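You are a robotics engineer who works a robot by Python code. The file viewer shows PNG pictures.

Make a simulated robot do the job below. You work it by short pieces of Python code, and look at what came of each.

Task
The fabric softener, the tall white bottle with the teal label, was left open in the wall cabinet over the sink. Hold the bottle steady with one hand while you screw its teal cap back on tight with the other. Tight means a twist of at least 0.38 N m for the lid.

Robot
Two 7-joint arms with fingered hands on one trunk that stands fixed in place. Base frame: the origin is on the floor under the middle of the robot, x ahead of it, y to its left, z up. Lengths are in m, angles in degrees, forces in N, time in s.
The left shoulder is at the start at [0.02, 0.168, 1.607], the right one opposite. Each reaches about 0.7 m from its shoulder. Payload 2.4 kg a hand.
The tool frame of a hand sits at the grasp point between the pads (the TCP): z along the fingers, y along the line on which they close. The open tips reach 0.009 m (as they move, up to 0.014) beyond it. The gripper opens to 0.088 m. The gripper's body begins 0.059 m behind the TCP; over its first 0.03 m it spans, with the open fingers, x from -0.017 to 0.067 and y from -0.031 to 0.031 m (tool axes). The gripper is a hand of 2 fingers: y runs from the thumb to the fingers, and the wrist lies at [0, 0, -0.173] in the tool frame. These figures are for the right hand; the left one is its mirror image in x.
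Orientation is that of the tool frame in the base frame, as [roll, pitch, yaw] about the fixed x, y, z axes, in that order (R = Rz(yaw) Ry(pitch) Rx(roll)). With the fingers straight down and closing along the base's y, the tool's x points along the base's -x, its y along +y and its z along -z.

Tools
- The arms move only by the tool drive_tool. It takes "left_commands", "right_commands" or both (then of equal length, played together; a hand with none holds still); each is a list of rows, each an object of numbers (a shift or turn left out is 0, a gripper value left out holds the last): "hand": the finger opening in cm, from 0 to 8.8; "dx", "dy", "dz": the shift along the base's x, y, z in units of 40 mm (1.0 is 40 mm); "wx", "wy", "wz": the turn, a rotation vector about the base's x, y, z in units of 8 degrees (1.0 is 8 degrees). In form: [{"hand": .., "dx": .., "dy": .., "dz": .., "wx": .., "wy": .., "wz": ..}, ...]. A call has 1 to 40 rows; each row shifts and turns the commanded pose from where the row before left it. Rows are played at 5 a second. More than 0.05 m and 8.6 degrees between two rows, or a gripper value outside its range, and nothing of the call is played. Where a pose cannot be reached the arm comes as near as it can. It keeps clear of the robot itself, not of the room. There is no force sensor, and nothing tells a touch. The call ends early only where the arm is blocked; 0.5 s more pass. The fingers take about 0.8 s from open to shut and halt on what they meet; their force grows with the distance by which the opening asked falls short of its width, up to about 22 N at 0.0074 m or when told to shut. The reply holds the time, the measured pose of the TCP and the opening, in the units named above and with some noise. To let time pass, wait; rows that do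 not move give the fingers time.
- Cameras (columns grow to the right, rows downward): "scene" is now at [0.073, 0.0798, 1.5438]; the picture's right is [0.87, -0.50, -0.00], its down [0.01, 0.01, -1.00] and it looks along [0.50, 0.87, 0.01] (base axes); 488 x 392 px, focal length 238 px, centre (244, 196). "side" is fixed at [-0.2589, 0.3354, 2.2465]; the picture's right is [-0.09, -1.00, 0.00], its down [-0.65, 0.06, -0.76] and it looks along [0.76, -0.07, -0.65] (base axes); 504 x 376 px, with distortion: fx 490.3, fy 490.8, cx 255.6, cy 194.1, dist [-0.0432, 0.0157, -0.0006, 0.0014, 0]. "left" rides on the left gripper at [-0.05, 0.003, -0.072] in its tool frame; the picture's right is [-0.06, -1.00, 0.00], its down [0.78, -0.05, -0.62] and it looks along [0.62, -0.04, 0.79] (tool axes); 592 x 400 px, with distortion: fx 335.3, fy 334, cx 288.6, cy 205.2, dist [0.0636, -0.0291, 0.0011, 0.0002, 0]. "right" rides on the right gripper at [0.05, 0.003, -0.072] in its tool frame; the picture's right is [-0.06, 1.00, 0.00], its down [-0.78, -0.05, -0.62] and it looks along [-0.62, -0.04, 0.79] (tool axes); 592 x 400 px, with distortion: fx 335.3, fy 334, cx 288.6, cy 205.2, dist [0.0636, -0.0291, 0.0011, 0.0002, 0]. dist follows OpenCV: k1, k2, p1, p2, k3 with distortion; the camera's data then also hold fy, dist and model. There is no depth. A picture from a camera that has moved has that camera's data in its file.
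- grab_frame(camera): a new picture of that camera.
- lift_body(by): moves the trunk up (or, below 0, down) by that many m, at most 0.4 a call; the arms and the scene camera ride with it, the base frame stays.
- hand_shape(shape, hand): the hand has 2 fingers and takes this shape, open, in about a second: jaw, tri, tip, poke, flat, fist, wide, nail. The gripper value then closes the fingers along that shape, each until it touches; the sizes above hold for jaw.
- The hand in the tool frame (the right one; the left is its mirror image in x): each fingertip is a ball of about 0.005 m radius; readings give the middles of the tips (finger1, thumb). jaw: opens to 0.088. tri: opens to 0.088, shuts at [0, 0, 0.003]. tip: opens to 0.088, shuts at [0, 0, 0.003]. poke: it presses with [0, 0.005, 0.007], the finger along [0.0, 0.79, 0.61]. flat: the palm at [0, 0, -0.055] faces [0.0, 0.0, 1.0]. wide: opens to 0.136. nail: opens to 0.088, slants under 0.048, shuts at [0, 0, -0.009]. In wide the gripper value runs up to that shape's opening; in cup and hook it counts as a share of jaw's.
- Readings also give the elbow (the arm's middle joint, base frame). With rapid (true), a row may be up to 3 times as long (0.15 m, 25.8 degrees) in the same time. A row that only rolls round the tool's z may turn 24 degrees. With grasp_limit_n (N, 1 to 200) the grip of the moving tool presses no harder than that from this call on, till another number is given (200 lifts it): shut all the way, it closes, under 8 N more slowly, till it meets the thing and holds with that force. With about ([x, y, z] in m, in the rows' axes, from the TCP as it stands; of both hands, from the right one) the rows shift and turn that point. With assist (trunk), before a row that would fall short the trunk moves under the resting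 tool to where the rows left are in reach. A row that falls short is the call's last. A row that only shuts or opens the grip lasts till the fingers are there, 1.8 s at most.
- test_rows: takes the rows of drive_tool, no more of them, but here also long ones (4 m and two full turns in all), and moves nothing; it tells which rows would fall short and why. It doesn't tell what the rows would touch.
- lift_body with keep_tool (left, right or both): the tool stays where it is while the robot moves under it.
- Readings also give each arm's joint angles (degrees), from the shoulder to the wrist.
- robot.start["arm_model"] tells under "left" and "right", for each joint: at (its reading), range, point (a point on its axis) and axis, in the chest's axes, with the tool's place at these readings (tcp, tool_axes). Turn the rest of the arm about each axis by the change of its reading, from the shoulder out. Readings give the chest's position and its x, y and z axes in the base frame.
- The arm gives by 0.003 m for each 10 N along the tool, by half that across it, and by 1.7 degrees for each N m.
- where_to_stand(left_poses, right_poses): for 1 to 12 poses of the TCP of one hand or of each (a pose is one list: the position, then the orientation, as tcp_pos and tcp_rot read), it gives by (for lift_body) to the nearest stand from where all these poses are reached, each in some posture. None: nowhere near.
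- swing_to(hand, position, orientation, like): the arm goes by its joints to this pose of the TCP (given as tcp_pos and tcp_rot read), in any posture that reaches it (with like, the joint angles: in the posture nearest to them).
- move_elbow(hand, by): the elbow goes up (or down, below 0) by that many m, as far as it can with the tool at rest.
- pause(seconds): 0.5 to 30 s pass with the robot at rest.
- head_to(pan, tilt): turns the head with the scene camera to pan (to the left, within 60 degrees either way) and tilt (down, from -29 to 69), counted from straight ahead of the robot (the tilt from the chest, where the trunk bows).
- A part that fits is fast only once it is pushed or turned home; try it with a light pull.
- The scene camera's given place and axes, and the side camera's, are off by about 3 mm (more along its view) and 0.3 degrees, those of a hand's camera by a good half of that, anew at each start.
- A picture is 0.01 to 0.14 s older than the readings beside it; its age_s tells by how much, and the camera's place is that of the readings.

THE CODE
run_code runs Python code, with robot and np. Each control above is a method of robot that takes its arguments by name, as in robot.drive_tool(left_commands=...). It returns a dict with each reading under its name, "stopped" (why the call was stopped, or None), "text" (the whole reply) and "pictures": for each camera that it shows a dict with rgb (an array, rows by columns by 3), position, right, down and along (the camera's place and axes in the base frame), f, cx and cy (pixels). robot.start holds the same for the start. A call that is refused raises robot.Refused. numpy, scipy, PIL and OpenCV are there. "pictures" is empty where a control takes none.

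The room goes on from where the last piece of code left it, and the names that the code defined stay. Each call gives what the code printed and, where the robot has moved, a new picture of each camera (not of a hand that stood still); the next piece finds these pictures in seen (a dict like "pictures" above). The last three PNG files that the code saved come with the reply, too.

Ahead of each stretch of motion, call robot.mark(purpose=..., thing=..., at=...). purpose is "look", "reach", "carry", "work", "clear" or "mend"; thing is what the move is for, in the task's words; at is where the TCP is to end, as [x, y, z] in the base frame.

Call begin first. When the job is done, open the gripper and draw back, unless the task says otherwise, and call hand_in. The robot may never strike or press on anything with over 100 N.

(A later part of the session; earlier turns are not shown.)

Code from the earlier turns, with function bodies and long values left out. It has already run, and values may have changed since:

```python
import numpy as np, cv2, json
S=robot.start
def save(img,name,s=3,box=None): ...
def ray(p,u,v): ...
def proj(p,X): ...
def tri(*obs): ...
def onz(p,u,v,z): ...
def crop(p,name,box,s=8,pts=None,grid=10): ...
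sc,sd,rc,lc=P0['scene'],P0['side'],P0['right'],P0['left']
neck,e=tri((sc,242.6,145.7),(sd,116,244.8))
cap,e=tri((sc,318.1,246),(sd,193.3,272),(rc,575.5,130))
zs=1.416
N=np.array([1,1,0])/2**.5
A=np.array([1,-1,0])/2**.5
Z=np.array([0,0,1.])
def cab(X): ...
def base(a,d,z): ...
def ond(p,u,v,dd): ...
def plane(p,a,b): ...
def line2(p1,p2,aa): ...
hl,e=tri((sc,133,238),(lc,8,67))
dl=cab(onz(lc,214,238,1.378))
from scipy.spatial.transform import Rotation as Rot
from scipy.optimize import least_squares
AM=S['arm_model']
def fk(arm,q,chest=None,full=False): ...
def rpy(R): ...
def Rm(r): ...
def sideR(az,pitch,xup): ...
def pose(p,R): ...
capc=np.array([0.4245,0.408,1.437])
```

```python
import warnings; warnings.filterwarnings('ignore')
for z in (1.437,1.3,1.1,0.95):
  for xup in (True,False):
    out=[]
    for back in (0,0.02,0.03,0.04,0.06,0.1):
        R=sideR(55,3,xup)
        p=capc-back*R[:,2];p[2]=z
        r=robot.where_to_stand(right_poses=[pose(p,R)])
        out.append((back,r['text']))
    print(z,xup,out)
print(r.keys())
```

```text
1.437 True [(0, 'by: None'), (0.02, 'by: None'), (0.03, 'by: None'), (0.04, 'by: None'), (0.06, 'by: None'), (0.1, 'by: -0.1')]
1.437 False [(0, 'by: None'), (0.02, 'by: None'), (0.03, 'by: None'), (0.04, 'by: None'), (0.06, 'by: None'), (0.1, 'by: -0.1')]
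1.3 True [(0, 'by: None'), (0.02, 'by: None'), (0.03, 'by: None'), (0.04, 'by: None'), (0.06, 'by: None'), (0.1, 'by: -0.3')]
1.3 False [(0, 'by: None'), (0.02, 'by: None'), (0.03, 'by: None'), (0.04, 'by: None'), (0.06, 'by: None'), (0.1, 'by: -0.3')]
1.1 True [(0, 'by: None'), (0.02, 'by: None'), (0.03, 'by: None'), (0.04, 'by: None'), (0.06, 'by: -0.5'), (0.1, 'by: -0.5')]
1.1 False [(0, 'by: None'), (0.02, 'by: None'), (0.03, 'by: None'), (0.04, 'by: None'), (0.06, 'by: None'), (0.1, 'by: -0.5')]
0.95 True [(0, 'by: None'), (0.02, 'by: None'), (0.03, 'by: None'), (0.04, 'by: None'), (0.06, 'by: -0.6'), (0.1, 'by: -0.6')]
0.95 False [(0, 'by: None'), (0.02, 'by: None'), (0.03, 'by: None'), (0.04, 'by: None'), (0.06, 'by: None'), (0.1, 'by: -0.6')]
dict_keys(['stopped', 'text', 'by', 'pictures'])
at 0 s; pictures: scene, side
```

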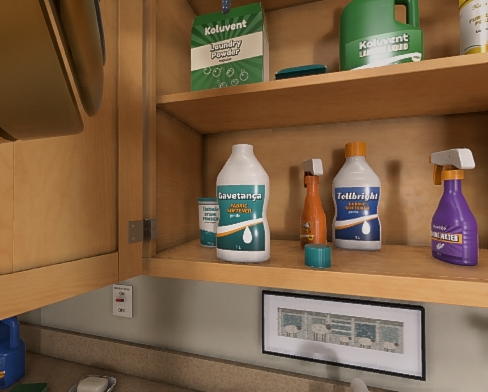

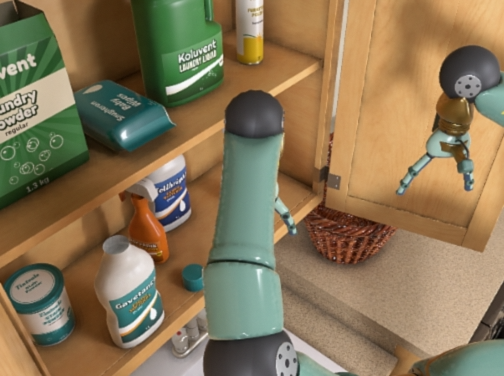

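```python
def toolray(p,tcp,rot,u,v):
    o,d=ray(p,u,v);R=Rm(rot);return R.T@(o-np.array(tcp)),R.T@d
def ontx(p,tcp,rot,u,v,x):
    o,d=toolray(p,tcp,rot,u,v);return o+d*(x-o[0])/d[0]
for nm,(u,v) in dict(j2=(79,271),j3=(88,201),j2b=(542,254),j3b=(521,180)).items():
    print(nm,[ontx(rc,S['right_tcp_pos'],S['right_tcp_rot'],u,v,x) for x in (0.006,0.008,0.01)])
for nm,(u,v) in dict(root=(1290/3,470/3),j2=(1240/3,515/3),j3=(1210/3,553/3),tip=(1199/3,575/3),tip2=(1407/3,563/3),wrist=(1410/3,225/3)).items():
    print(nm,ontx(sd,S['right_tcp_pos'],S['right_tcp_rot'],u,v,0))
# averaged pictures for less grain
def avg(cam,n=6):
    fs=[robot.grab_frame(camera=cam)['pictures'][cam] for i in range(n)]
    p=dict(fs[-1]);p['rgb']=np.mean([f['rgb'].astype(float) for f in fs],0).round().astype(np.uint8)
    for k in ('position','right','down','along'):
        if k in p: p[k]=np.mean([f[k] for f in fs],0)
    return p
sdA=avg('side');scA=avg('scene')
print(scA['position'],scA['along'],sc['position'])
crop(sdA,'a.png',(380,35,504,205),7)
crop(scA,'b.png',(295,130,395,275),8)
```

```text
j2 [array([ 0.006 , -0.0367, -0.0305]), array([ 0.008 , -0.0349, -0.0323]), array([ 0.01  , -0.0331, -0.0341])]
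j3 [array([ 0.006 , -0.0451, -0.0096]), array([ 0.008 , -0.0429, -0.0123]), array([ 0.01  , -0.0408, -0.0151])]
j2b [array([ 0.006 ,  0.0423, -0.0308]), array([ 0.008 ,  0.0405, -0.0326]), array([ 0.01  ,  0.0387, -0.0344])]
j3b [array([ 0.006 ,  0.0499, -0.0096]), array([ 0.008 ,  0.0478, -0.0123]), array([ 0.01  ,  0.0457, -0.0151])]
root [ 0.      0.0177 -0.0535]
j2 [ 0.      0.0355 -0.0293]
j3 [ 0.      0.0451 -0.0077]
tip [0.     0.0478 0.0055]
tip2 [ 0.     -0.0542  0.0051]
wrist [ 0.     -0.0033 -0.1718]
[0.073  0.0798 1.5438] [0.4972 0.8675 0.0125] [0.073  0.0798 1.5438]
at 0 s; pictures: a.png, b.png
```

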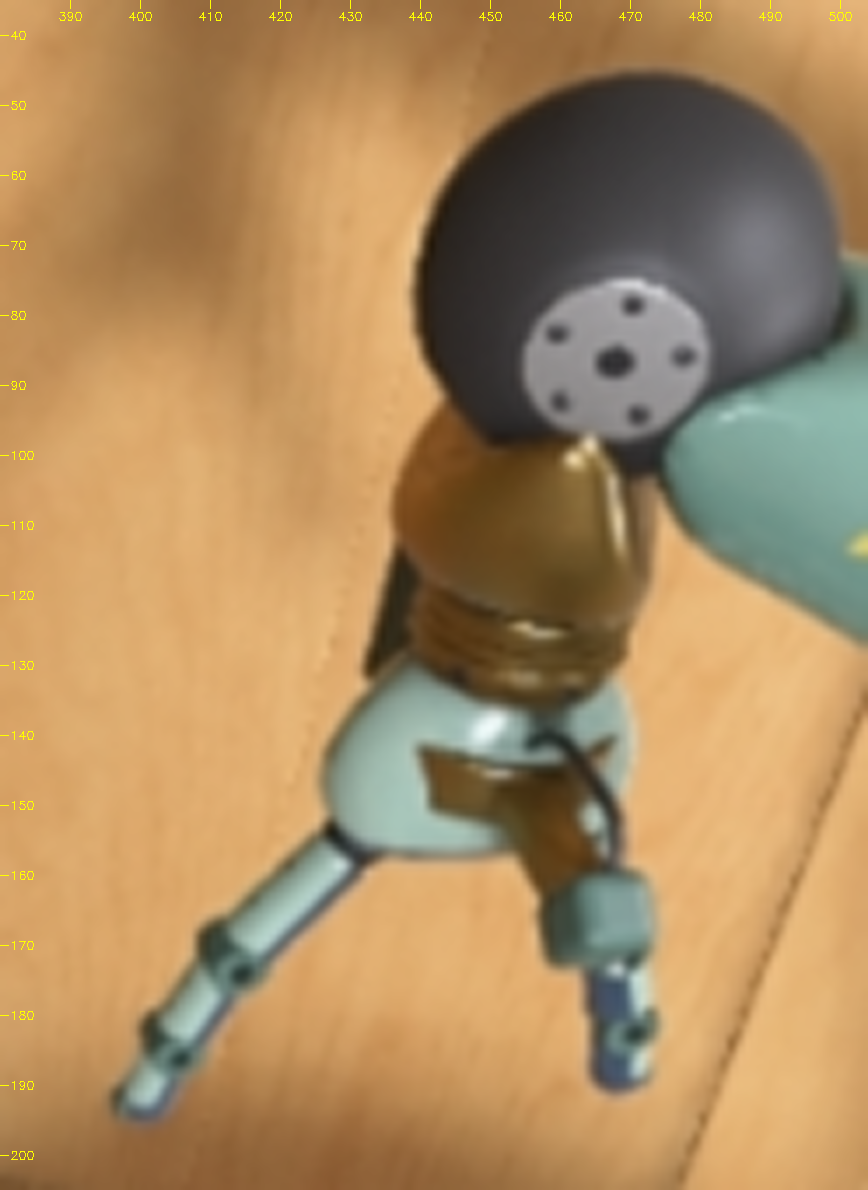

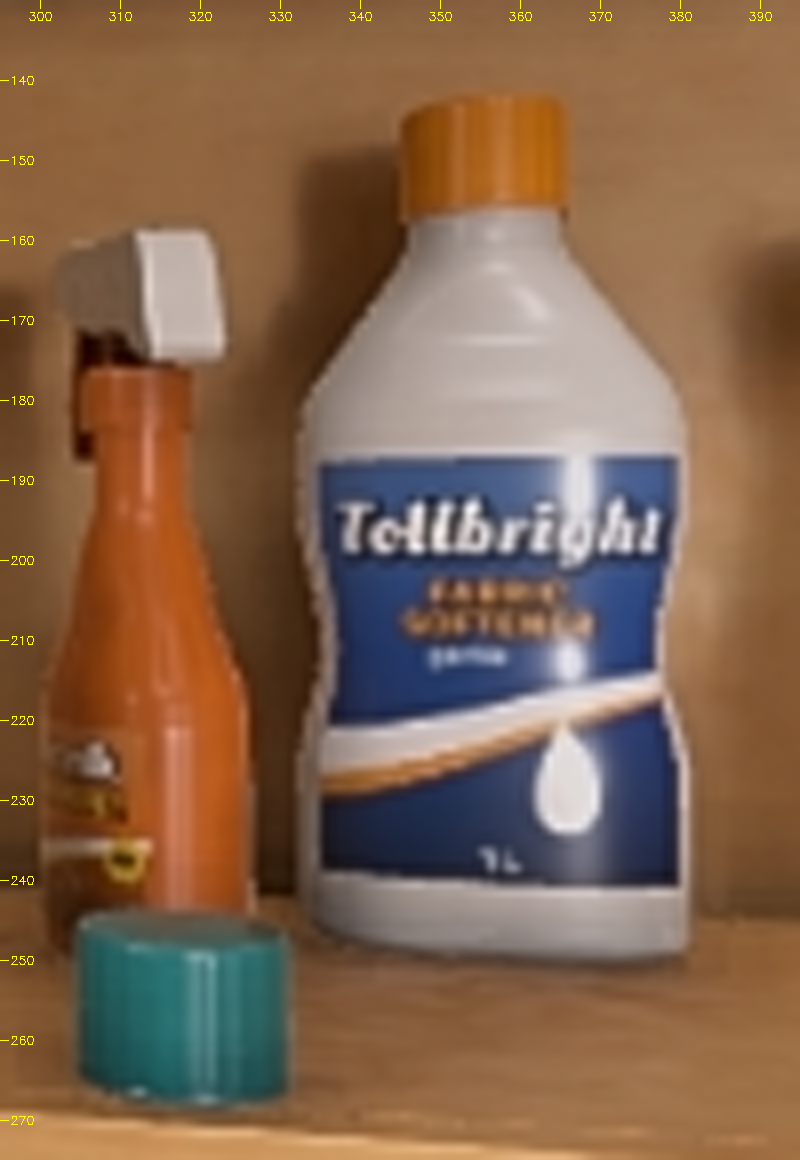

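```python
from scipy.interpolate import CubicSpline, PchipInterpolator
from scipy.spatial.transform import Slerp, RotationSpline
def ik(arm,p,R,q0,w=0.002,chest=None):
    rg=np.array(AM[arm]['range']);q0=np.clip(np.array(q0,float),rg[:,0]+.1,rg[:,1]-.1)
    def f(q):
        pp,RR=fk(arm,q,chest)
        return np.r_[(pp-p)*1000,Rot.from_matrix(RR@R.T).as_rotvec()*200,w*(q-q0)]
    r=least_squares(f,q0,bounds=(rg[:,0],rg[:,1]))
    return r.x,np.linalg.norm(r.fun[:6])
def downR(yaw): return Rm([180,0,180+yaw])
CMD={k:[np.array(S[k+'_tcp_pos']),Rm(S[k+'_tcp_rot'])] for k in('left','right')}
def path(arm,wps,n=None,v=0.035,w=7.0,start=None):
    """smooth, eased path through waypoints (pos,R) -> list of poses"""
    st=CMD[arm] if start is None else start
    Ps=np.array([st[0]]+[x[0] for x in wps]);Rs=Rot.from_matrix([st[1]]+[x[1] for x in wps])
    seg=[max(np.linalg.norm(Ps[i+1]-Ps[i])/v,np.degrees((Rs[i+1]*Rs[i].inv()).magnitude())/w,1e-3) for i in range(len(Ps)-1)]
    T=np.r_[0,np.cumsum(seg)]
    C=np.array([cab(p) for p in Ps])
    fp=PchipInterpolator(T,C);fr=Slerp(T,Rs)
    if n is None: n=int(np.ceil(T[-1]*1.05))+2
    k=min(2.5,n/2)
    sp=np.array([min(1,(i+.5)/k,(n-i-.5)/k) for i in range(n)]);s=np.cumsum(sp)/sp.sum()*T[-1];s[-1]=T[-1];s=np.minimum(s,T[-1])
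    return [(base(*fp(t)),fr(t).as_matrix()) for t in s]
def rows_of(arm,poses,hand=None,start=None):
    p0,R0=CMD[arm] if start is None else start;rows=[]
    for i,(p,R) in enumerate(poses):
        d=(p-p0)/0.04;w=np.degrees(Rot.from_matrix(R@R0.T).as_rotvec())/8
        r=dict(dx=d[0],dy=d[1],dz=d[2],wx=w[0],wy=w[1],wz=w[2]);r={k:round(float(x),5) for k,x in r.items()}
        if hand is not None:
            h=hand[i] if hasattr(hand,'__len__') else hand
            if h is not None: r['hand']=round(float(h),3)
        rows.append(r);p0,R0=p,R
    return rows
def stats(rows):
    return len(rows),max(np.linalg.norm([r['dx'],r['dy'],r['dz']])*.04 for r in rows),max(np.linalg.norm([r['wx'],r['wy'],r['wz']])*8 for r in rows)
RL=sideR(45,8,False)
ps=path('left',[(base(-0.02,0.42,1.56),sideR(30,35,False)),(base(0.011,0.515,1.462),RL)])
q=S['left_joint angles']
for p,R in ps:
    q,e=ik('left',p,R,q);print(cab(p),q.round(0),round(e,2),cab(fk('left',q,full=True)[2][3]))
rw=rows_of('left',ps);print(stats(rw))
print(robot.test_rows(left_commands=rw)['text'])
more=[(base(0.011,0.589,1.44),RL),(base(0.011,0.585,1.48),RL),(base(-0.06,0.585,1.68),RL),(base(-0.14,0.592,1.69),RL),(base(-0.14,0.52,1.68),RL),(base(-0.14,0.50,1.51),sideR(45,0,False)),(base(-0.14,0.592,1.51),sideR(45,0,False))]
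for p,R in more:
    q,e=ik('left',p,R,q);print(cab(p),q.round(0),round(e,2),cab(fk('left',q,full=True)[2][3]))
print(robot.test_rows(left_commands=rows_of('left',ps+more))['text'])
qL=q
```

```text
[-0.0657  0.3533  1.7779] [ 17. 144.  13.  90. -33. 113. -79.] 0.0 [-0.2396  0.2153  1.8273]
[-0.0632  0.354   1.7622] [ 20. 143.  11.  96. -35. 107. -75.] 0.0 [-0.2524  0.2112  1.8204]
[-0.0589  0.3568  1.7363] [ 26. 140.   8. 106. -38.  99. -69.] 0.0 [-0.2708  0.2059  1.8083]
[-0.0542  0.3615  1.7109] [ 31. 139.   5. 115. -43.  90. -63.] 0.0 [-0.2855  0.2017  1.7967]
[-0.0493  0.3679  1.6859] [ 35. 138.   1. 124. -50.  81. -56.] 0.0 [-0.2965  0.1981  1.7869]
[-0.0442  0.3757  1.6613] [ 37. 137.  -4. 132. -57.  73. -48.] 0.0 [-0.3036  0.195   1.7801]
[-0.0388  0.3847  1.637 ] [ 38. 137.  -8. 139. -68.  64. -37.] 0.0 [-0.306   0.1941  1.7775]
[-0.0333  0.3947  1.6132] [ 33. 147. -15. 144. -77.  47. -28.] 4.89 [-0.282   0.1718  1.808 ]
[-0.0276  0.4055  1.5897] [ 25. 147. -16. 144. -90.  42. -14.] 22.49 [-0.2628  0.1917  1.819 ]
[-0.0217  0.4167  1.5666] [  29.  110.  -10.  144. -110.   78.   -8.] 36.29 [-0.2981  0.3011  1.6964]
[-0.0156  0.4298  1.5438] [ -34.   91.   49.  144. -130.   95.   -8.] 43.42 [-0.2748  0.3447  1.616 ]
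[-0.0091  0.4479  1.5216] [ -51.   96.   49.  144. -151.   95.    5.] 36.83 [-0.2585  0.3567  1.6219]
[-0.0021  0.47    1.5   ] [ -33.  116.    8.  144. -164.   93.   36.] 13.81 [-0.2094  0.368   1.6953]
[0.0051 0.4946 1.4787] [ -43.  137.    1.  139. -164.   95.   62.] 0.0 [-0.1218  0.3741  1.7325]
[0.0095 0.5099 1.4662] [ -51.  139.    4.  133. -164.   98.   66.] 0.0 [-0.1012  0.3828  1.7157]
[0.011 0.515 1.462] [ -53.  140.    5.  131. -164.   98.   66.] 0.0 [-0.096   0.3855  1.7093]
(16, np.float64(0.03325047645493219), np.float64(6.827904647020197))
left hand would fall short: row 8, 9, 10, 11, 12, 13, 14, 15 (row 8: joint 4 at its end (1 is at the shoulder); short by 0.006 m and 2.0 degrees; another posture of the arm reaches the last pose; with assist the robot looks for a place from which the rows are in reach)
left fingertips at the last pose, as now bent (base frame): [[0.338, 0.391, 1.463], [0.408, 0.321, 1.463]]
[0.011 0.589 1.44 ] [ -58.  146.   -1.  112. -164.   81.   73.] 0.0 [-0.0675  0.3865  1.7005]
[0.011 0.585 1.48 ] [ -48.  146.   -4.  117. -162.   79.   70.] 0.0 [-0.0794  0.3725  1.7347]
[-0.06   0.585  1.68 ] [   4.  147.  -22.  122. -151.   50.   39.] 0.0 [-0.206   0.252   1.8289]
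[-0.14   0.592  1.69 ] [  18.  145.  -39.  120. -160.   38.   37.] 0.0 [-0.253   0.2211  1.8161]
[-0.14  0.52  1.68] [  35.  147.  -42.  138. -155.   48.   27.] 0.0 [-0.2943  0.1733  1.7961]
[-0.14  0.5   1.51] [ -46.  147.  -27.  142. -164.  109.   94.] 45.28 [-0.0902  0.3702  1.7403]
[-0.14   0.592  1.51 ] [ -44.  147.  -28.  120. -164.   84.   87.] 48.0 [-0.0946  0.3664  1.7472]
left hand would fall short: row 8, 9, 10, 11, 12, 13, 14, 15, 16, 17, 18, 22, 23 (row 8: joint 4 at its end (1 is at the shoulder); short by 0.006 m and 2.0 degrees; another posture of the arm reaches the last pose; with assist the robot looks for a place from which the rows are in reach)
left fingertips at the last pose, as now bent (base frame): [[0.286, 0.552, 1.512], [0.356, 0.482, 1.511]]
at 0 s; pictures: scene, side
```

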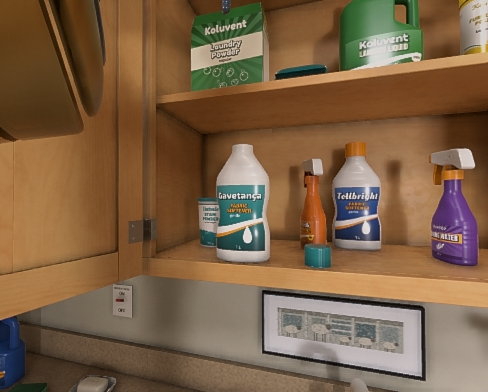

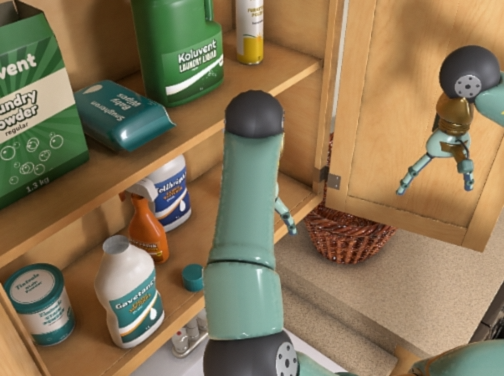

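```python
def boxd(P,lo,hi):
    d=np.maximum(np.maximum(np.array(lo)-P,P-np.array(hi)),0);return np.linalg.norm(d,axis=-1)
def doord(P,h,f):
    h=np.array(h);f=np.array(f);u=(f-h)/np.linalg.norm(f-h);n=np.array([-u[1],u[0]])
    Q=np.stack([(P[:,:2]-h)@u,(P[:,:2]-h)@n,P[:,2]],1)
    return boxd(Q,[0,-0.01,1.378],[np.linalg.norm(f-h),0.01,2.3])
def envd(P):
    P=np.array([cab(p) for p in P])
    return dict(low=boxd(P,[-.37,.552,1.378],[.47,.85,1.418]),up=boxd(P,[-.37,.577,1.76],[.47,.85,2.1]),
      lw=boxd(P,[-.38,.55,1.378],[-.333,.85,2.3]),ld=doord(P,(-.352,.55),(-.454,.145)),rd=doord(P,(.44,.54),(.547,.148)),
      bottle=boxd(P,[-.197,.559,1.417],[-.083,.626,1.657]),orange=boxd(P,[-.035,.68,1.417],[.04,.77,1.64]))
def spheres(arm,q,chest=None):
    p,R,pts,_=fk(arm,q,chest,full=True);sg=-1 if arm=='left' else 1
    L=[(pts[1]+(pts[3]-pts[1])*t,0.055) for t in (.33,.66,1)]+[(pts[3]+(pts[5]-pts[3])*t,0.048) for t in (.25,.5,.75,1)]
    L+=[(p+R@np.array(x),r) for x,r in (((0,0,-.12),.032),((0,0,-.075),.031),((sg*.052,0,-.076),.018),((0,.05,0),.007),((0,-.05,0),.007),((0,.038,-.03),.009),((0,-.038,-.03),.009))]
    return np.array([x[0] for x in L]),np.array([x[1] for x in L])
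def clear(arm,q,chest=None):
    P,r=spheres(arm,q,chest);e=envd(P);k=min(e,key=lambda k:(e[k]-r).min());return k,round(float((e[k]-r).min()),3),int((e[k]-r).argmin())
rng=np.random.default_rng(0)
def sols(arm,p,R,n=40,chest=None):
    rg=np.array(AM[arm]['range']);out=[]
    for i in range(n):
        q,e=ik(arm,p,R,rng.uniform(rg[:,0],rg[:,1]),chest=chest)
        if e<0.3: out.append((float(np.minimum(q-rg[:,0],rg[:,1]-q).min()),q))
    return sorted(out,key=lambda x:-x[0])
pre=base(0.011,0.505,1.465)
for m,q in sols('left',pre,RL,50)[:25]:
    print(round(m),q.round(0),cab(fk('left',q,full=True)[2][3]).round(3),clear('left',q))
print()
for m,q in sols('left',base(-0.14,0.53,1.51),sideR(45,0,False),40)[:15]:
    print(round(m),q.round(0),cab(fk('left',q,full=True)[2][3]).round(3),clear('left',q))
```

```text
11 [  0.   1.  15. 133. -36. -59. 116.] [-0.092  0.163  1.337] ('low', 0.059, 11)
11 [ -0.   5.  13. 133. -36. -61. 120.] [-0.106  0.171  1.337] ('low', 0.059, 11)
11 [ -1.   8.  11. 133. -36. -64. 123.] [-0.12   0.18   1.339] ('low', 0.059, 11)
11 [ -2.  13.   9. 133. -36. -66. 127.] [-0.136  0.192  1.343] ('low', 0.059, 11)
11 [ -3.  22.   4. 133. -36. -72. 136.] [-0.165  0.216  1.355] ('low', 0.059, 11)
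11 [ -3.  37.  -4. 133. -33. -81. 149.] [-0.206  0.258  1.387] ('low', 0.059, 11)
11 [  78.   75. -108.  133.  -10. -103. -159.] [-0.219  0.378  1.579] ('low', 0.059, 11)
11 [  2.  -4.  17. 133. 145.  56. -69.] [-0.073  0.152  1.337] ('low', 0.059, 11)
11 [  4. -10.  21. 133. 147.  52. -77.] [-0.044  0.138  1.341] ('low', 0.059, 11)
11 [  4. -11.  21. 133. 147.  52. -77.] [-0.043  0.138  1.342] ('low', 0.059, 11)
11 [ -2.  11.   9. 133. 144.  66. -54.] [-0.131  0.188  1.342] ('low', 0.059, 11)
11 [ -3.  31.  -0. 133. 145.  78. -36.] [-0.191  0.241  1.372] ('low', 0.059, 11)
9 [  6.  61. -25. 133. 155.  95.  -7.] [-0.239  0.326  1.471] ('low', 0.059, 11)
6 [  49.   75.  -76.  133.  -14. -102. -166.] [-0.23   0.368  1.55 ] ('low', 0.059, 11)
0 [ -53.  139.    6.  133. -164.  101.   65.] [-0.1    0.386  1.708] ('low', 0.059, 11)
0 [ -53.  139.    6.  133. -164.  101.   65.] [-0.1    0.386  1.708] ('low', 0.059, 11)
0 [ 37.  74. -62. 133. 164. 101.  10.] [-0.234  0.362  1.537] ('low', 0.059, 11)
0 [  31.   73.  -56.  133.  -17. -100. -172.] [-0.236  0.358  1.529] ('low', 0.059, 10)
0 [  5.  60. -23. 133. -25. -94. 172.] [-0.239  0.324  1.467] ('low', 0.059, 11)
0 [ 37.  74. -62. 133. 164. 101.  10.] [-0.234  0.362  1.537] ('low', 0.059, 11)
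0 [ -52.  147.    2.  133. -160.   98.   74.] [-0.068  0.377  1.723] ('low', 0.059, 11)
0 [  5.  60. -23. 133. -25. -94. 172.] [-0.239  0.324  1.467] ('low', 0.059, 11)
0 [ 11. -23.  31. 133. 154.  44. -95.] [0.011 0.118 1.361] ('low', 0.059, 11)
0 [ 11. -23.  31. 133. -26. -44.  85.] [0.011 0.118 1.361] ('low', 0.059, 11)
0 [ 11. -23.  31. 133. -26. -44.  85.] [0.011 0.118 1.361] ('low', 0.059, 11)

8 [-11.  13.  48. 136.   3. -48. 105.] [-0.182  0.169  1.349] ('bottle', 0.022, 11)
8 [-22.  23.  44. 136.  -7. -48. 126.] [-0.241  0.171  1.375] ('bottle', 0.022, 11)
8 [ -6.   9.  50. 136.   6. -48.  96.] [-0.155  0.171  1.342] ('bottle', 0.022, 11)
8 [ -1.   5.  53. 136.  10. -49.  87.] [-0.125  0.174  1.339] ('bottle', 0.022, 11)
8 [  2.   3.  54. 136.  12. -50.  83.] [-0.112  0.176  1.338] ('bottle', 0.022, 11)
8 [  4.   1.  55. 136.  14. -51.  78.] [-0.098  0.178  1.338] ('bottle', 0.022, 11)
8 [  6.   0.  56. 136.  14. -51.  76.] [-0.091  0.18   1.339] ('bottle', 0.022, 10)
8 [  6.  -0.  57. 136.  15. -51.  75.] [-0.086  0.181  1.339] ('bottle', 0.022, 10)
8 [ 15.  -6.  62. 136.  19. -55.  62.] [-0.043  0.191  1.348] ('bottle', 0.022, 11)
8 [ 21.  -8.  66. 136.  22. -57.  54.] [-0.017  0.2    1.357] ('bottle', 0.022, 11)
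8 [ 22.  -9.  67. 136.  22. -57.  53.] [-0.015  0.201  1.358] ('bottle', 0.022, 11)
8 [ 23.  -9.  67. 136.  22. -58.  52.] [-0.011  0.202  1.36 ] ('bottle', 0.022, 11)
8 [ 26. -10.  70. 136.  23. -59.  48.] [0.002 0.207 1.367] ('bottle', 0.022, 11)
8 [ 38. -14.  79. 136.  25. -65.  34.] [0.044 0.228 1.399] ('bottle', 0.022, 11)
8 [ 41. -14.  81. 136.  26. -66.  31.] [0.053 0.233 1.408] ('bottle', 0.022, 11)
at 0 s; pictures: none, as the robot has not moved
```

```python
def jpath(arm,q0,q1,n=12,show=True,other=None,chest=None):
    q0=np.array(q0,float);q1=np.array(q1,float);p0=fk(arm,q0,chest)[0];p1=fk(arm,q1,chest)[0];u=(p1-p0)/np.linalg.norm(p1-p0)
    for t in np.linspace(0,1,n):
        q=q0+(q1-q0)*t;p,R=fk(arm,q,chest);dv=np.linalg.norm((p-p0)-u*((p-p0)@u))
        s=''
        if other is not None:
            P,r=spheres(arm,q,chest);P2,r2=spheres('right' if arm=='left' else 'left',other,chest)
            s=round(float((np.linalg.norm(P[:,None]-P2[None],axis=2)-r[:,None]-r2[None]).min()),3)
        if show: print(round(t,2),cab(p).round(3),'z',R[:,2].round(2),'dev',round(dv,3),clear(arm,q,chest),s)
for seed in ([-1,12,10,133,-36,-64,123],[-2,11,9,133,144,66,-54]):
    q1,e=ik('left',pre,RL,seed);print(q1.round(0),e)
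    jpath('left',S['left_joint angles'],q1,other=S['right_joint angles'])
q1,e=ik('left',pre,sideR(45,8,True),[-1,12,10,133,-36,-64,-57]);print(q1.round(0),e)
jpath('left',S['left_joint angles'],q1,other=S['right_joint angles'])
```

```text
[ -2.  10.  10. 133. -36. -65. 125.] 4.153254025380628e-06
0.0 [-0.065  0.351  1.785] z [ 0. -0. -1.] dev 0.0 ('ld', 0.131, 2) 0.15
0.09 [-0.03   0.393  1.743] z [ 0.19 -0.24 -0.95] dev 0.031 ('ld', 0.1, 2) 0.16
0.18 [0.01  0.422 1.711] z [ 0.35 -0.47 -0.81] dev 0.062 ('ld', 0.078, 2) 0.186
0.27 [0.048 0.443 1.691] z [ 0.49 -0.65 -0.58] dev 0.094 ('ld', 0.063, 2) 0.22
0.36 [0.077 0.46  1.68 ] z [ 0.61 -0.74 -0.29] dev 0.122 ('up', 0.057, 6) 0.237
0.45 [0.095 0.476 1.675] z [ 0.71 -0.71  0.01] dev 0.141 ('bottle', 0.036, 6) 0.235
0.55 [0.1   0.495 1.669] z [ 0.78 -0.56  0.27] dev 0.149 ('bottle', 0.046, 6) 0.236
0.64 [0.091 0.515 1.654] z [ 0.84 -0.3   0.45] dev 0.145 ('bottle', 0.067, 6) 0.255
0.73 [0.073 0.532 1.627] z [0.87 0.01 0.5 ] dev 0.13 ('bottle', 0.096, 6) 0.292
0.82 [0.05  0.54  1.584] z [0.86 0.32 0.4 ] dev 0.101 ('bottle', 0.101, 10) 0.294
0.91 [0.027 0.533 1.528] z [0.8  0.57 0.18] dev 0.058 ('bottle', 0.063, 10) 0.291
1.0 [0.011 0.505 1.465] z [ 0.7   0.7  -0.14] dev 0.0 ('low', 0.059, 11) 0.277
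[ -2.  11.   9. 133. 144.  66. -54.] 1.2834537988830488e-06
0.0 [-0.065  0.351  1.785] z [ 0. -0. -1.] dev 0.0 ('ld', 0.131, 2) 0.15
0.09 [-0.04   0.336  1.753] z [-0.09 -0.43 -0.9 ] dev 0.034 ('ld', 0.101, 2) 0.13
0.18 [-0.026  0.315  1.747] z [-0.24 -0.76 -0.61] dev 0.06 ('ld', 0.078, 2) 0.121
0.27 [-0.027  0.305  1.761] z [-0.38 -0.91 -0.18] dev 0.064 ('ld', 0.064, 2) 0.134
0.36 [-0.043  0.315  1.781] z [-0.48 -0.83  0.29] dev 0.041 ('up', 0.057, 6) 0.165
0.45 [-0.07   0.349  1.791] z [-0.49 -0.55  0.68] dev 0.003 ('bottle', 0.036, 6) 0.183
0.55 [-0.097  0.401  1.779] z [-0.41 -0.14  0.9 ] dev 0.056 ('bottle', 0.046, 6) 0.226
0.64 [-0.115  0.458  1.737] z [-0.24  0.3   0.92] dev 0.101 ('up', 0.066, 11) 0.263
0.73 [-0.114  0.505  1.671] z [-0.01  0.66  0.75] dev 0.122 ('bottle', 0.003, 11) 0.291
0.82 [-0.091  0.531  1.593] z [0.25 0.86 0.45] dev 0.111 ('bottle', 0.019, 11) 0.301
0.91 [-0.047  0.53   1.518] z [0.49 0.86 0.12] dev 0.067 ('bottle', 0.036, 10) 0.292
1.0 [0.011 0.505 1.465] z [ 0.7   0.7  -0.14] dev 0.0 ('low', 0.059, 11) 0.279
[ -2.  10.  10. 133. -36. -65. -55.] 4.08987351831109e-06
0.0 [-0.065  0.351  1.785] z [ 0. -0. -1.] dev 0.0 ('ld', 0.131, 2) 0.15
0.09 [-0.03   0.393  1.743] z [ 0.19 -0.24 -0.95] dev 0.031 ('ld', 0.1, 2) 0.157
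0.18 [0.01  0.422 1.712] z [ 0.35 -0.47 -0.81] dev 0.062 ('ld', 0.078, 2) 0.17
0.27 [0.048 0.443 1.691] z [ 0.49 -0.65 -0.58] dev 0.094 ('ld', 0.063, 2) 0.186
0.36 [0.077 0.46  1.68 ] z [ 0.61 -0.74 -0.29] dev 0.122 ('up', 0.056, 9) 0.205
0.45 [0.095 0.476 1.675] z [ 0.71 -0.71  0.01] dev 0.141 ('bottle', 0.036, 6) 0.228
0.55 [0.1   0.495 1.669] z [ 0.78 -0.56  0.27] dev 0.149 ('bottle', 0.046, 6) 0.256
0.64 [0.091 0.515 1.655] z [ 0.84 -0.3   0.45] dev 0.145 ('bottle', 0.067, 6) 0.285
0.73 [0.073 0.532 1.627] z [0.87 0.01 0.5 ] dev 0.13 ('bottle', 0.079, 9) 0.301
0.82 [0.05  0.54  1.584] z [0.86 0.32 0.4 ] dev 0.101 ('bottle', 0.083, 11) 0.301
0.91 [0.027 0.533 1.528] z [0.8  0.57 0.18] dev 0.058 ('bottle', 0.058, 11) 0.291
1.0 [0.011 0.505 1.465] z [ 0.7   0.7  -0.14] dev 0.0 ('low', 0.059, 10) 0.277
at 0 s; pictures: none, as the robot has not moved
```

```python
pre=base(0.011,0.50,1.465)
q1,e=ik('left',pre,RL,[-1,12,10,133,-36,-64,123]);print(q1.round(1),e)
robot.mark(purpose='reach',thing='teal cap',at=[0.4245,0.408,1.44])
def show(r):
    global LAST
    LAST=r
    print('t',r.get('t'),'stopped',r['stopped'])
    for k in('left','right'):
        if k+'_tcp_pos' in r:
            p=np.array(r[k+'_tcp_pos']);R=Rm(r[k+'_tcp_rot'])
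            print(k,'cab',cab(p),'err mm',((p-CMD[k][0])*1000).round(1),'rot err',np.degrees(Rot.from_matrix(R@CMD[k][1].T).as_rotvec()).round(2),'w',r[k+'_grip_width'],r[k+'_joint angles'])
    print('chest',r.get('chest position'))
r=robot.swing_to(hand='left',position=[float(x) for x in pre],orientation=[float(x) for x in rpy(RL)],like=[float(x) for x in q1])
CMD['left']=[pre.copy(),RL.copy()]
show(r);print(r['text'])
```

```text
[ -2.2   9.4   9.7 134.  -36.9 -64.8 124.7] 5.619515942070683e-06
t 4.4 stopped None
left cab [0.0109 0.5003 1.4651] err mm [0.2 0.3 0.1] rot err [-0.02 -0.02  0.  ] w 0.0878 [7.4, 62.2, -26.8, 134.5, 155.1, 96.9, -6.3]
right cab [0.1464 0.203  1.8062] err mm [ 0.5 -0.4  0. ] rot err [-0.1 -0.   0. ] w 0.088 [155.7, 2.3, -102.8, 59.0, -26.7, 114.9, 154.0]
chest [0.0044, 0.0014, 1.6064]
t: 4.4
left_tcp_pos: [0.3615, 0.3461, 1.4651]
left_tcp_rot: [-179.8, 82.0, -134.8]
left_grip_width: 0.0878
left_shape: jaw
left_fingertips: [[0.0002, 0.049, 0.0025], [-0.0003, -0.05, 0.003]]
left_joint angles: [7.4, 62.2, -26.8, 134.5, 155.1, 96.9, -6.3]
left_elbow: [0.062, 0.3991, 1.4749]
right_tcp_pos: [0.2471, 0.04, 1.8062]
right_tcp_rot: [179.9, -0.2, -180.0]
right_grip_width: 0.088
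right_shape: jaw
right_fingertips: [[-0.0006, 0.0496, 0.0039], [-0.0002, -0.0503, 0.0031]]
right_joint angles: [155.7, 2.3, -102.8, 59.0, -26.7, 114.9, 154.0]
right_elbow: [0.1375, -0.1497, 1.8519]
trunk travel left (down, up): [-0.835, 0.015]
chest position: [0.0044, 0.0014, 1.6064]
chest axes: [[1.0, 0.0, -0.0018], [0.0, 1.0, -0.0015], [0.0018, 0.0015, 1.0]]
head pan, tilt: [60.2, -0.8]
at 4 s; pictures: scene, left, side
```

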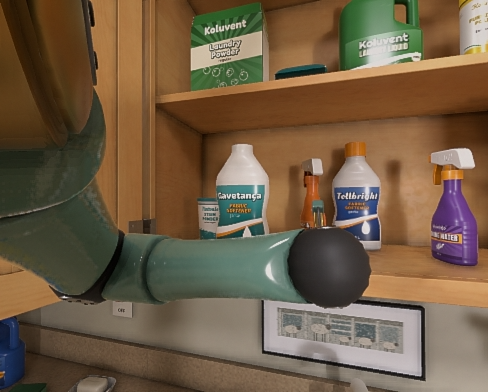

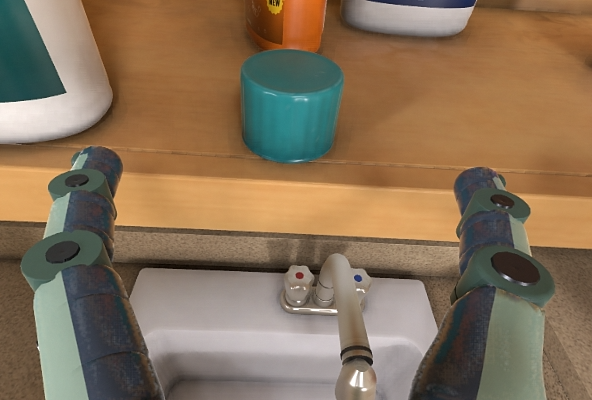

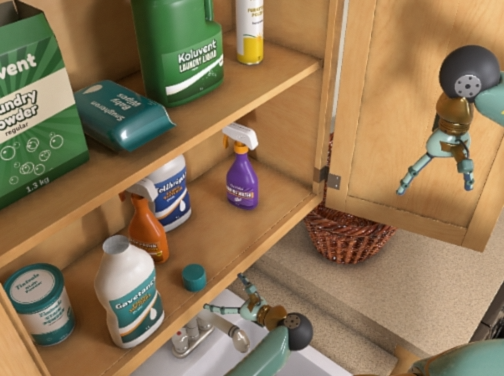

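```python
L1=avg('left',4);sd1=avg('side',4)
print({k:v for k,v in L1.items() if k!='rgb'})
def circle(c,r,n=72,R=np.eye(3)):
    t=np.linspace(0,2*np.pi,n,endpoint=False);return np.array(c)+ (r*np.stack([np.cos(t),np.sin(t),0*t],1))@R.T
def cyl(c,r,h,R=np.eye(3),n=72): return np.vstack([circle(c,r,n,R),circle(np.array(c)-h*R[:,2],r,n,R)])
crop(L1,'a.png',(220,30,365,180),7,pts=proj(L1,cyl(cap,0.0247,0.037)))
crop(sd1,'b.png',(170,250,220,300),16,pts=proj(sd1,cyl(cap,0.0247,0.037)))
RB=sideR(45,0,False)
more=[(base(0.011,0.589,1.44),RL),(base(0.011,0.585,1.48),RL),(base(-0.03,0.585,1.60),RL),(base(-0.06,0.585,1.68),RL),(base(-0.14,0.592,1.69),RL),(base(-0.14,0.55,1.68),RL),(base(-0.14,0.55,1.6),RB),(base(-0.14,0.55,1.51),RB),(base(-0.14,0.592,1.51),RB)]
q=LAST['left_joint angles']
for p,R in more:
    q,e=ik('left',p,R,q);print(cab(p),q.round(0),round(e,2),cab(fk('left',q,full=True)[2][3]),clear('left',q))
print(robot.test_rows(left_commands=rows_of('left',more))['text'])
```

```text
{'position': array([0.3136, 0.3023, 1.5244]), 'right': array([ 0.7125, -0.6989,  0.0627]), 'down': array([-0.4753, -0.5464, -0.6896]), 'along': array([ 0.5162,  0.4615, -0.7214]), 'f': 335.3, 'cx': 288.6, 'cy': 205.2, 'fy': 334.0, 'dist': array([ 0.0636, -0.0291,  0.0011,  0.0002,  0.    ]), 'model': 'radial', 'age_s': 0.039}
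[0.011 0.589 1.44 ] [ 13.  61. -26. 112. 158.  77.  -3.] 0.0 [-0.2265  0.3367  1.4737] ('low', 0.015, 11)
[0.011 0.585 1.48 ] [ 16.  64. -23. 117. 164.  81.  -8.] 0.0 [-0.2297  0.3438  1.4886] ('bottle', 0.037, 10)
[-0.03   0.585  1.6  ] [ 33.  13.  28. 125. 164.  77. -89.] 0.0 [-0.0398  0.2995  1.4006] ('bottle', -0.004, 10)
[-0.06   0.585  1.68 ] [  52.   15.   31.  122.  164.   89. -104.] 0.0 [-0.0081  0.3471  1.4676] ('bottle', 0.016, 10)
[-0.14   0.592  1.69 ] [  71.   10.   52.  120.  164.   88. -134.] 0.0 [0.0279 0.3614 1.537 ] ('bottle', 0.026, 11)
[-0.14  0.55  1.68] [  69.    7.   52.  131.  164.   96. -136.] 0.0 [0.0362 0.3531 1.527 ] ('bottle', 0.018, 11)
[-0.14  0.55  1.6 ] [  90.  -11.   82.  136.  164.   80. -172.] 33.32 [0.1055 0.3077 1.6121] ('bottle', 0.002, 11)
[-0.14  0.55  1.51] [  86.  -12.   90.  133.  164.   75. -172.] 71.57 [0.1077 0.3038 1.5864] ('bottle', -0.004, 11)
[-0.14   0.592  1.51 ] [  87.   -8.   91.  122.  164.   68. -172.] 69.16 [0.0951 0.3188 1.5916] ('bottle', -0.009, 12)
left hand would fall short: row 7, 8, 9 (row 7: joint 5, 7 at its end (1 is at the shoulder); short by 0.044 m and 5.0 degrees; another posture of the arm reaches the last pose; with assist the robot looks for a place from which the rows are in reach)
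left fingertips at the last pose, as now bent (base frame): [[0.287, 0.554, 1.51], [0.357, 0.484, 1.51]]
at 4 s; pictures: scene, side, a.png, b.png
```

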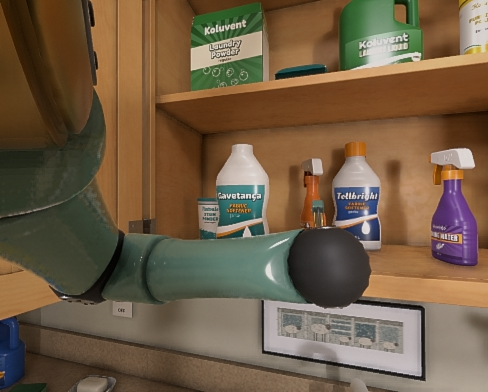

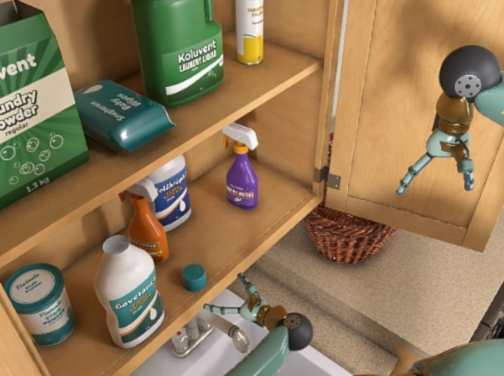

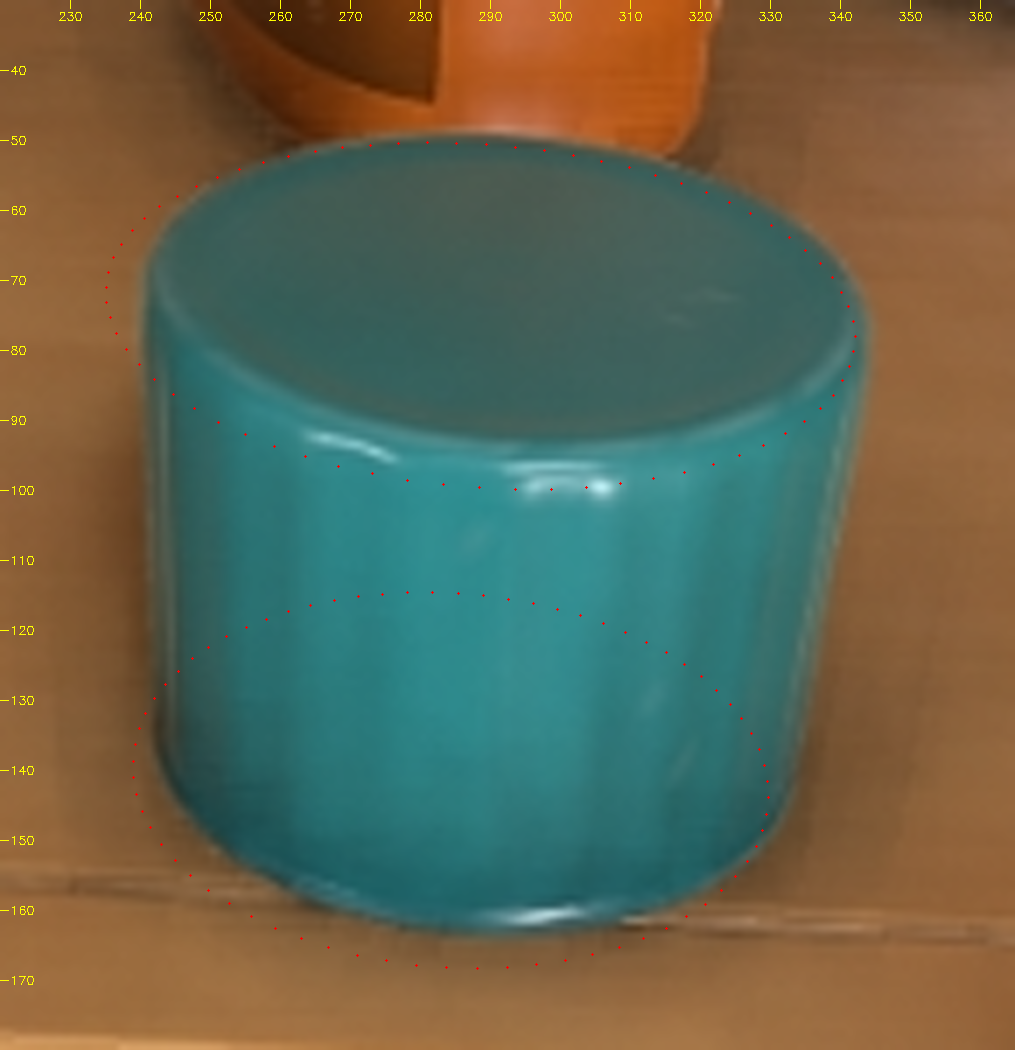

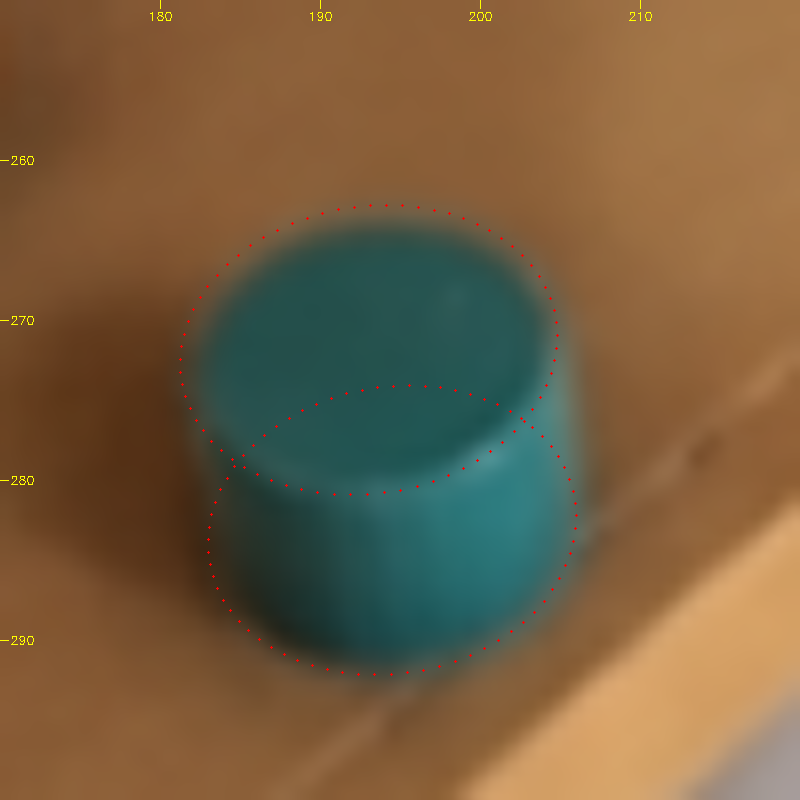

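```python
def swivel_of(arm,pts):
    s,e,w=pts[1],pts[3],pts[5];u=(w-s)/np.linalg.norm(w-s)
    dn=-Z-(-Z@u)*u;dn/=np.linalg.norm(dn);out=np.cross(u,dn)*(1 if arm=='left' else -1)
    return np.degrees(np.arctan2((e-s)@out,(e-s)@dn))
def iks(arm,p,R,sw,q0,chest=None):
    def f(q):
        pp,RR,pts,_=fk(arm,q,chest,full=True)
        return np.r_[(pp-p)*1000,Rot.from_matrix(RR@R.T).as_rotvec()*200,swivel_of(arm,pts)-sw]
    r=least_squares(f,np.array(q0,float));return r.x,np.linalg.norm(r.fun)
qn=np.array(LAST['left_joint angles'])
print('now swivel',swivel_of('left',fk('left',qn,full=True)[2]))
def scan(nm,p,R,sws=(-20,0,20,40,60,80,100),q0=None,arm='left',chest=None):
    print(nm);q=qn if q0 is None else q0
    q,e=iks(arm,p,R,60,q,chest);q60=q
    res={}
    for seq in ([s for s in sws if s<=60][::-1],[s for s in sws if s>60]):
        q=q60
        for s in seq:
            q,e=iks(arm,p,R,s,q,chest);res[s]=(q,e)
    for s in sws:
        q,e=res[s];rg=np.array(AM[arm]['range']);print('  ',s,q.round(0),'' if e<.1 else e,'margin',round(np.minimum(q-rg[:,0],rg[:,1]-q).min()),clear(arm,q,chest))
scan('cap',base(0.011,0.589,1.44),RL)
for az in (45,65,80): scan('neck %d'%az,base(-0.14,0.592,1.675),sideR(az,8,False))
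scan('bottle',base(-0.14,0.592,1.51),RB)
scan('bottle pre',base(-0.14,0.55,1.51),RB)
```

```text
now swivel 71.35851007879931
cap
   -20 [ 19.  -9.  35. 112. 156.  39. -87.]  margin 8 ('low', 0.015, 11)
   0 [ 11.   5.  23. 112. 149.  47. -65.]  margin 15 ('low', 0.015, 11)
   20 [  6.  20.  11. 112. 148.  56. -46.]  margin 16 ('low', 0.015, 11)
   40 [  5.  36.   0. 112. 150.  65. -29.]  margin 14 ('low', 0.015, 11)
   60 [  7.  52. -14. 112. 154.  73. -13.]  margin 10 ('low', 0.015, 11)
   80 [ 20.  66. -37. 112. 161.  79.   3.]  margin 3 ('low', 0.015, 11)
   100 [ 63.  74. -89. 112. 169.  84.  20.]  margin -5 ('low', 0.015, 11)
neck 45
   -20 [  50.   25.   43.  121.  178.   91. -109.]  margin -14 ('bottle', 0.011, 11)
   0 [ 37.  38.  39. 121. 187.  90. -91.]  margin -23 ('bottle', 0.011, 11)
   20 [ 22.  51.  39. 121. 195.  86. -73.]  margin -31 ('bottle', 0.011, 11)
   40 [  1.  63.  45. 121. 202.  81. -56.]  margin -38 ('bottle', 0.011, 11)
   60 [-37.  73.  71. 121. 207.  73. -40.]  margin -43 ('bottle', 0.011, 11)
   80 [-95.  72. 115. 121. 210.  64. -23.]  margin -46 ('bottle', 0.011, 11)
   100 [-130.   62.  136.  121.  209.   55.   -5.]  margin -64 ('bottle', 0.011, 11)
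neck 65
   -20 [  53.   16.   36.  119.  148.   81. -102.]  margin 16 ('bottle', 0.011, 11)
   0 [ 43.  30.  28. 119. 156.  89. -86.]  margin 8 ('bottle', 0.011, 11)
   20 [ 34.  45.  23. 119. 166.  95. -69.]  margin -2 ('bottle', 0.011, 11)
   40 [ 24.  61.  20. 119. 177.  97. -51.]  margin -13 ('bottle', 0.011, 11)
   60 [  7.  76.  25. 119. 188.  97. -34.]  margin -24 ('bottle', 0.011, 11)
   80 [-105.   84.  125.  119.  199.   92.  -16.]  margin -39 ('bottle', 0.011, 11)
   100 [-152.   70.  159.  119.  208.   85.    0.]  margin -86 ('bottle', 0.011, 11)
neck 80
   -20 [ 55.  12.  32. 112. 126.  74. -90.]  margin 32 ('bottle', 0.009, 8)
   0 [ 48.  26.  22. 112. 134.  87. -79.]  margin 28 ('bottle', 0.009, 8)
   20 [ 42.  42.  13. 112. 146.  98. -66.]  margin 17 ('bottle', 0.009, 8)
   40 [ 38.  57.   4. 112. 159. 106. -51.]  margin 5 ('bottle', 0.009, 8)
   60 [ 40.  73. -10. 112. 175. 110. -33.]  margin -11 ('bottle', 0.009, 8)
   80 [114.  86. -95. 112. 192. 109. -15.]  margin -28 ('bottle', 0.009, 8)
   100 [ 179.   73. -171.  112.  207.  103.    2.]  margin -43 ('bottle', 0.009, 8)
bottle
   -20 [  23.    2.   61.  121.  197.   50. -121.]  margin -33 ('bottle', -0.009, 12)
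   0 [  9.  11.  51. 121. 190.  46. -97.]  margin -26 ('bottle', -0.009, 12)
   20 [ -4.  22.  44. 121. 181.  44. -72.]  margin -17 ('bottle', -0.009, 12)
   40 [-17.  35.  40. 121. 171.  45. -46.]  margin -7 ('bottle', -0.009, 12)
   60 [-31.  48.  38. 121. 164.  49. -22.]  margin 0 ('bottle', -0.009, 12)
   80 [-50.  61.  43. 121. 159.  55.  -1.]  margin 5 ('bottle', -0.009, 12)
   100 [-84.  72.  63. 121. 158.  62.  19.]  margin -18 ('bottle', -0.009, 12)
bottle pre
   -20 [  19.   -4.   63.  132.  199.   54. -121.]  margin -35 ('bottle', 0.002, 11)
   0 [  4.   6.  53. 132. 191.  49. -98.]  margin -27 ('bottle', 0.002, 11)
   20 [-10.  17.  46. 132. 181.  47. -72.]  margin -17 ('bottle', 0.002, 11)
   40 [-23.  30.  42. 132. 171.  48. -47.]  margin -7 ('bottle', 0.002, 11)
   60 [-37.  43.  41. 132. 163.  53. -23.]  margin 1 ('bottle', 0.002, 11)
   80 [-56.  56.  46. 132. 157.  59.  -2.]  margin 7 ('bottle', 0.002, 11)
   100 [-85.  66.  62. 132. 155.  67.  18.]  margin -19 ('bottle', 0.002, 11)
at 4 s; pictures: none, as the robot has not moved
```

```python
for az,pt in ((45,-8),(50,0),(50,-8)):
    scan('bottle %d %d'%(az,pt),base(-0.14,0.592,1.51),sideR(az,pt,False),sws=(40,60,80))
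H=np.array([0.40,0.13,1.45]);Bp=np.array([0.39,0.12,1.37])
scan('H',H,sideR(5,8,False),sws=(20,40,60,80))
scan('B',Bp,sideR(5,-5,False),sws=(20,40,60,80))
qr=LAST['right_joint angles'];print('right swivel',swivel_of('right',fk('right',qr,full=True)[2]))
scan('R H',H,downR(0),sws=(60,80,100,120,140),q0=[80,40,-80,60,-60,100,100],arm='right')
scan('R B',Bp+[0,0,0.165],downR(0),sws=(60,80,100,120,140),q0=[80,40,-80,60,-60,100,100],arm='right')
RB=sideR(48,-6,False)
more=[(base(0.011,0.589,1.436),RL),(base(0.011,0.585,1.46),RL),(base(0.08,0.49,1.46),sideR(28,8,False)),(H,sideR(5,8,False)),(H+[-0.04,0,-0.01],sideR(5,8,False)),(base(0.0,0.48,1.47),sideR(30,0,False)),(base(-0.135,0.53,1.51),RB),(base(-0.14,0.592,1.51),RB),(base(-0.14,0.585,1.525),RB),(base(-0.03,0.50,1.52),sideR(32,-6,False)),(Bp,sideR(5,-6,False)),(base(-0.03,0.50,1.52),sideR(32,-6,False)),(base(-0.14,0.585,1.525),RB),(base(-0.14,0.592,1.51),RB),(base(-0.135,0.53,1.51),RB)]
print(robot.test_rows(left_commands=rows_of('left',more))['text'])
print('faucet',cab(tri((L1,335,256),(scA,356,379))[0]),tri((L1,357,378),(sd1,241,338)))
```

```text
bottle 45 -8
   40 [-18.  33.  38. 119. 157.  36. -35.]  margin 7 ('bottle', -0.009, 12)
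   60 [-30.  46.  35. 119. 147.  44. -11.]  margin 17 ('bottle', -0.009, 12)
   80 [-46.  60.  36. 119. 144.  55.   8.]  margin 20 ('bottle', -0.009, 12)
bottle 50 0
   40 [-15.  36.  36. 122. 164.  51. -41.]  margin 0 ('bottle', -0.009, 13)
   60 [-28.  50.  34. 122. 160.  57. -20.]  margin 4 ('bottle', -0.009, 13)
   80 [-46.  63.  39. 122. 159.  63.  -1.]  margin 5 ('bottle', -0.009, 13)
bottle 50 -8
   40 [-16.  33.  34. 119. 150.  43. -31.]  margin 14 ('bottle', -0.009, 12)
   60 [-28.  47.  31. 119. 145.  52. -11.]  margin 19 ('bottle', -0.009, 12)
   80 [-43.  62.  32. 119. 145.  62.   6.]  margin 19 ('bottle', -0.009, 12)
H
   20 [  1.  18. -24. 135. 150.  60. -51.]  margin 9 ('low', 0.142, 10)
   40 [ 12.  33. -38. 135. 149.  70. -33.]  margin 9 ('low', 0.142, 10)
   60 [ 29.  45. -58. 135. 150.  80. -16.]  margin 9 ('low', 0.142, 10)
   80 [ 54.  51. -86. 135. 155.  88.   1.]  margin 9 ('bottle', 0.123, 2)
B
   20 [ -8.  19. -30. 115. 105.  40.  -7.]  margin 29 ('low', 0.152, 10)
   40 [  3.  32. -47. 115. 110.  57.   0.]  margin 29 ('low', 0.152, 10)
   60 [ 21.  41. -69. 115. 116.  73.   8.]  margin 29 ('low', 0.152, 10)
   80 [ 42.  43. -95. 115. 125.  88.  17.]  margin 27 ('low', 0.147, 2)
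right swivel 139.54263757827007
R H
   60 [  78.  -14.  -65.   58. -116.  106.  155.]  margin 9 ('low', 0.138, 10)
   80 [ 87. -11. -81.  58. -98.  97. 158.]  margin 12 ('low', 0.138, 10)
   100 [ 96. -11. -97.  58. -80.  87. 158.]  margin 12 ('low', 0.138, 10)
   120 [ 106.  -13. -113.   58.  -63.   77.  155.]  margin 10 ('low', 0.138, 10)
   140 [ 114.  -18. -128.   58.  -43.   69.  148.]  margin 5 ('low', 0.138, 10)
R B
   60 [  87.  -13.  -59.   60. -110.  116.  158.]  margin -1 ('up', 0.175, 6)
   80 [ 96. -10. -74.  60. -92. 106. 160.]  margin 9 ('up', 0.175, 6)
   100 [106.  -8. -90.  60. -75.  95. 159.]  margin 13 ('up', 0.175, 6)
   120 [ 115.  -10. -107.   60.  -58.   86.  155.]  margin 13 ('up', 0.175, 6)
   140 [ 124.  -14. -122.   60.  -40.   78.  148.]  margin 9 ('up', 0.175, 6)
every row is in reach
left fingertips at the last pose, as now bent (base frame): [[0.245, 0.505, 1.51], [0.318, 0.439, 1.51]]
faucet [0.1011 0.7268 1.1163] (array([0.4686, 0.3149, 1.1283]), [0.0039, 0.0039])
at 4 s; pictures: scene, side
```

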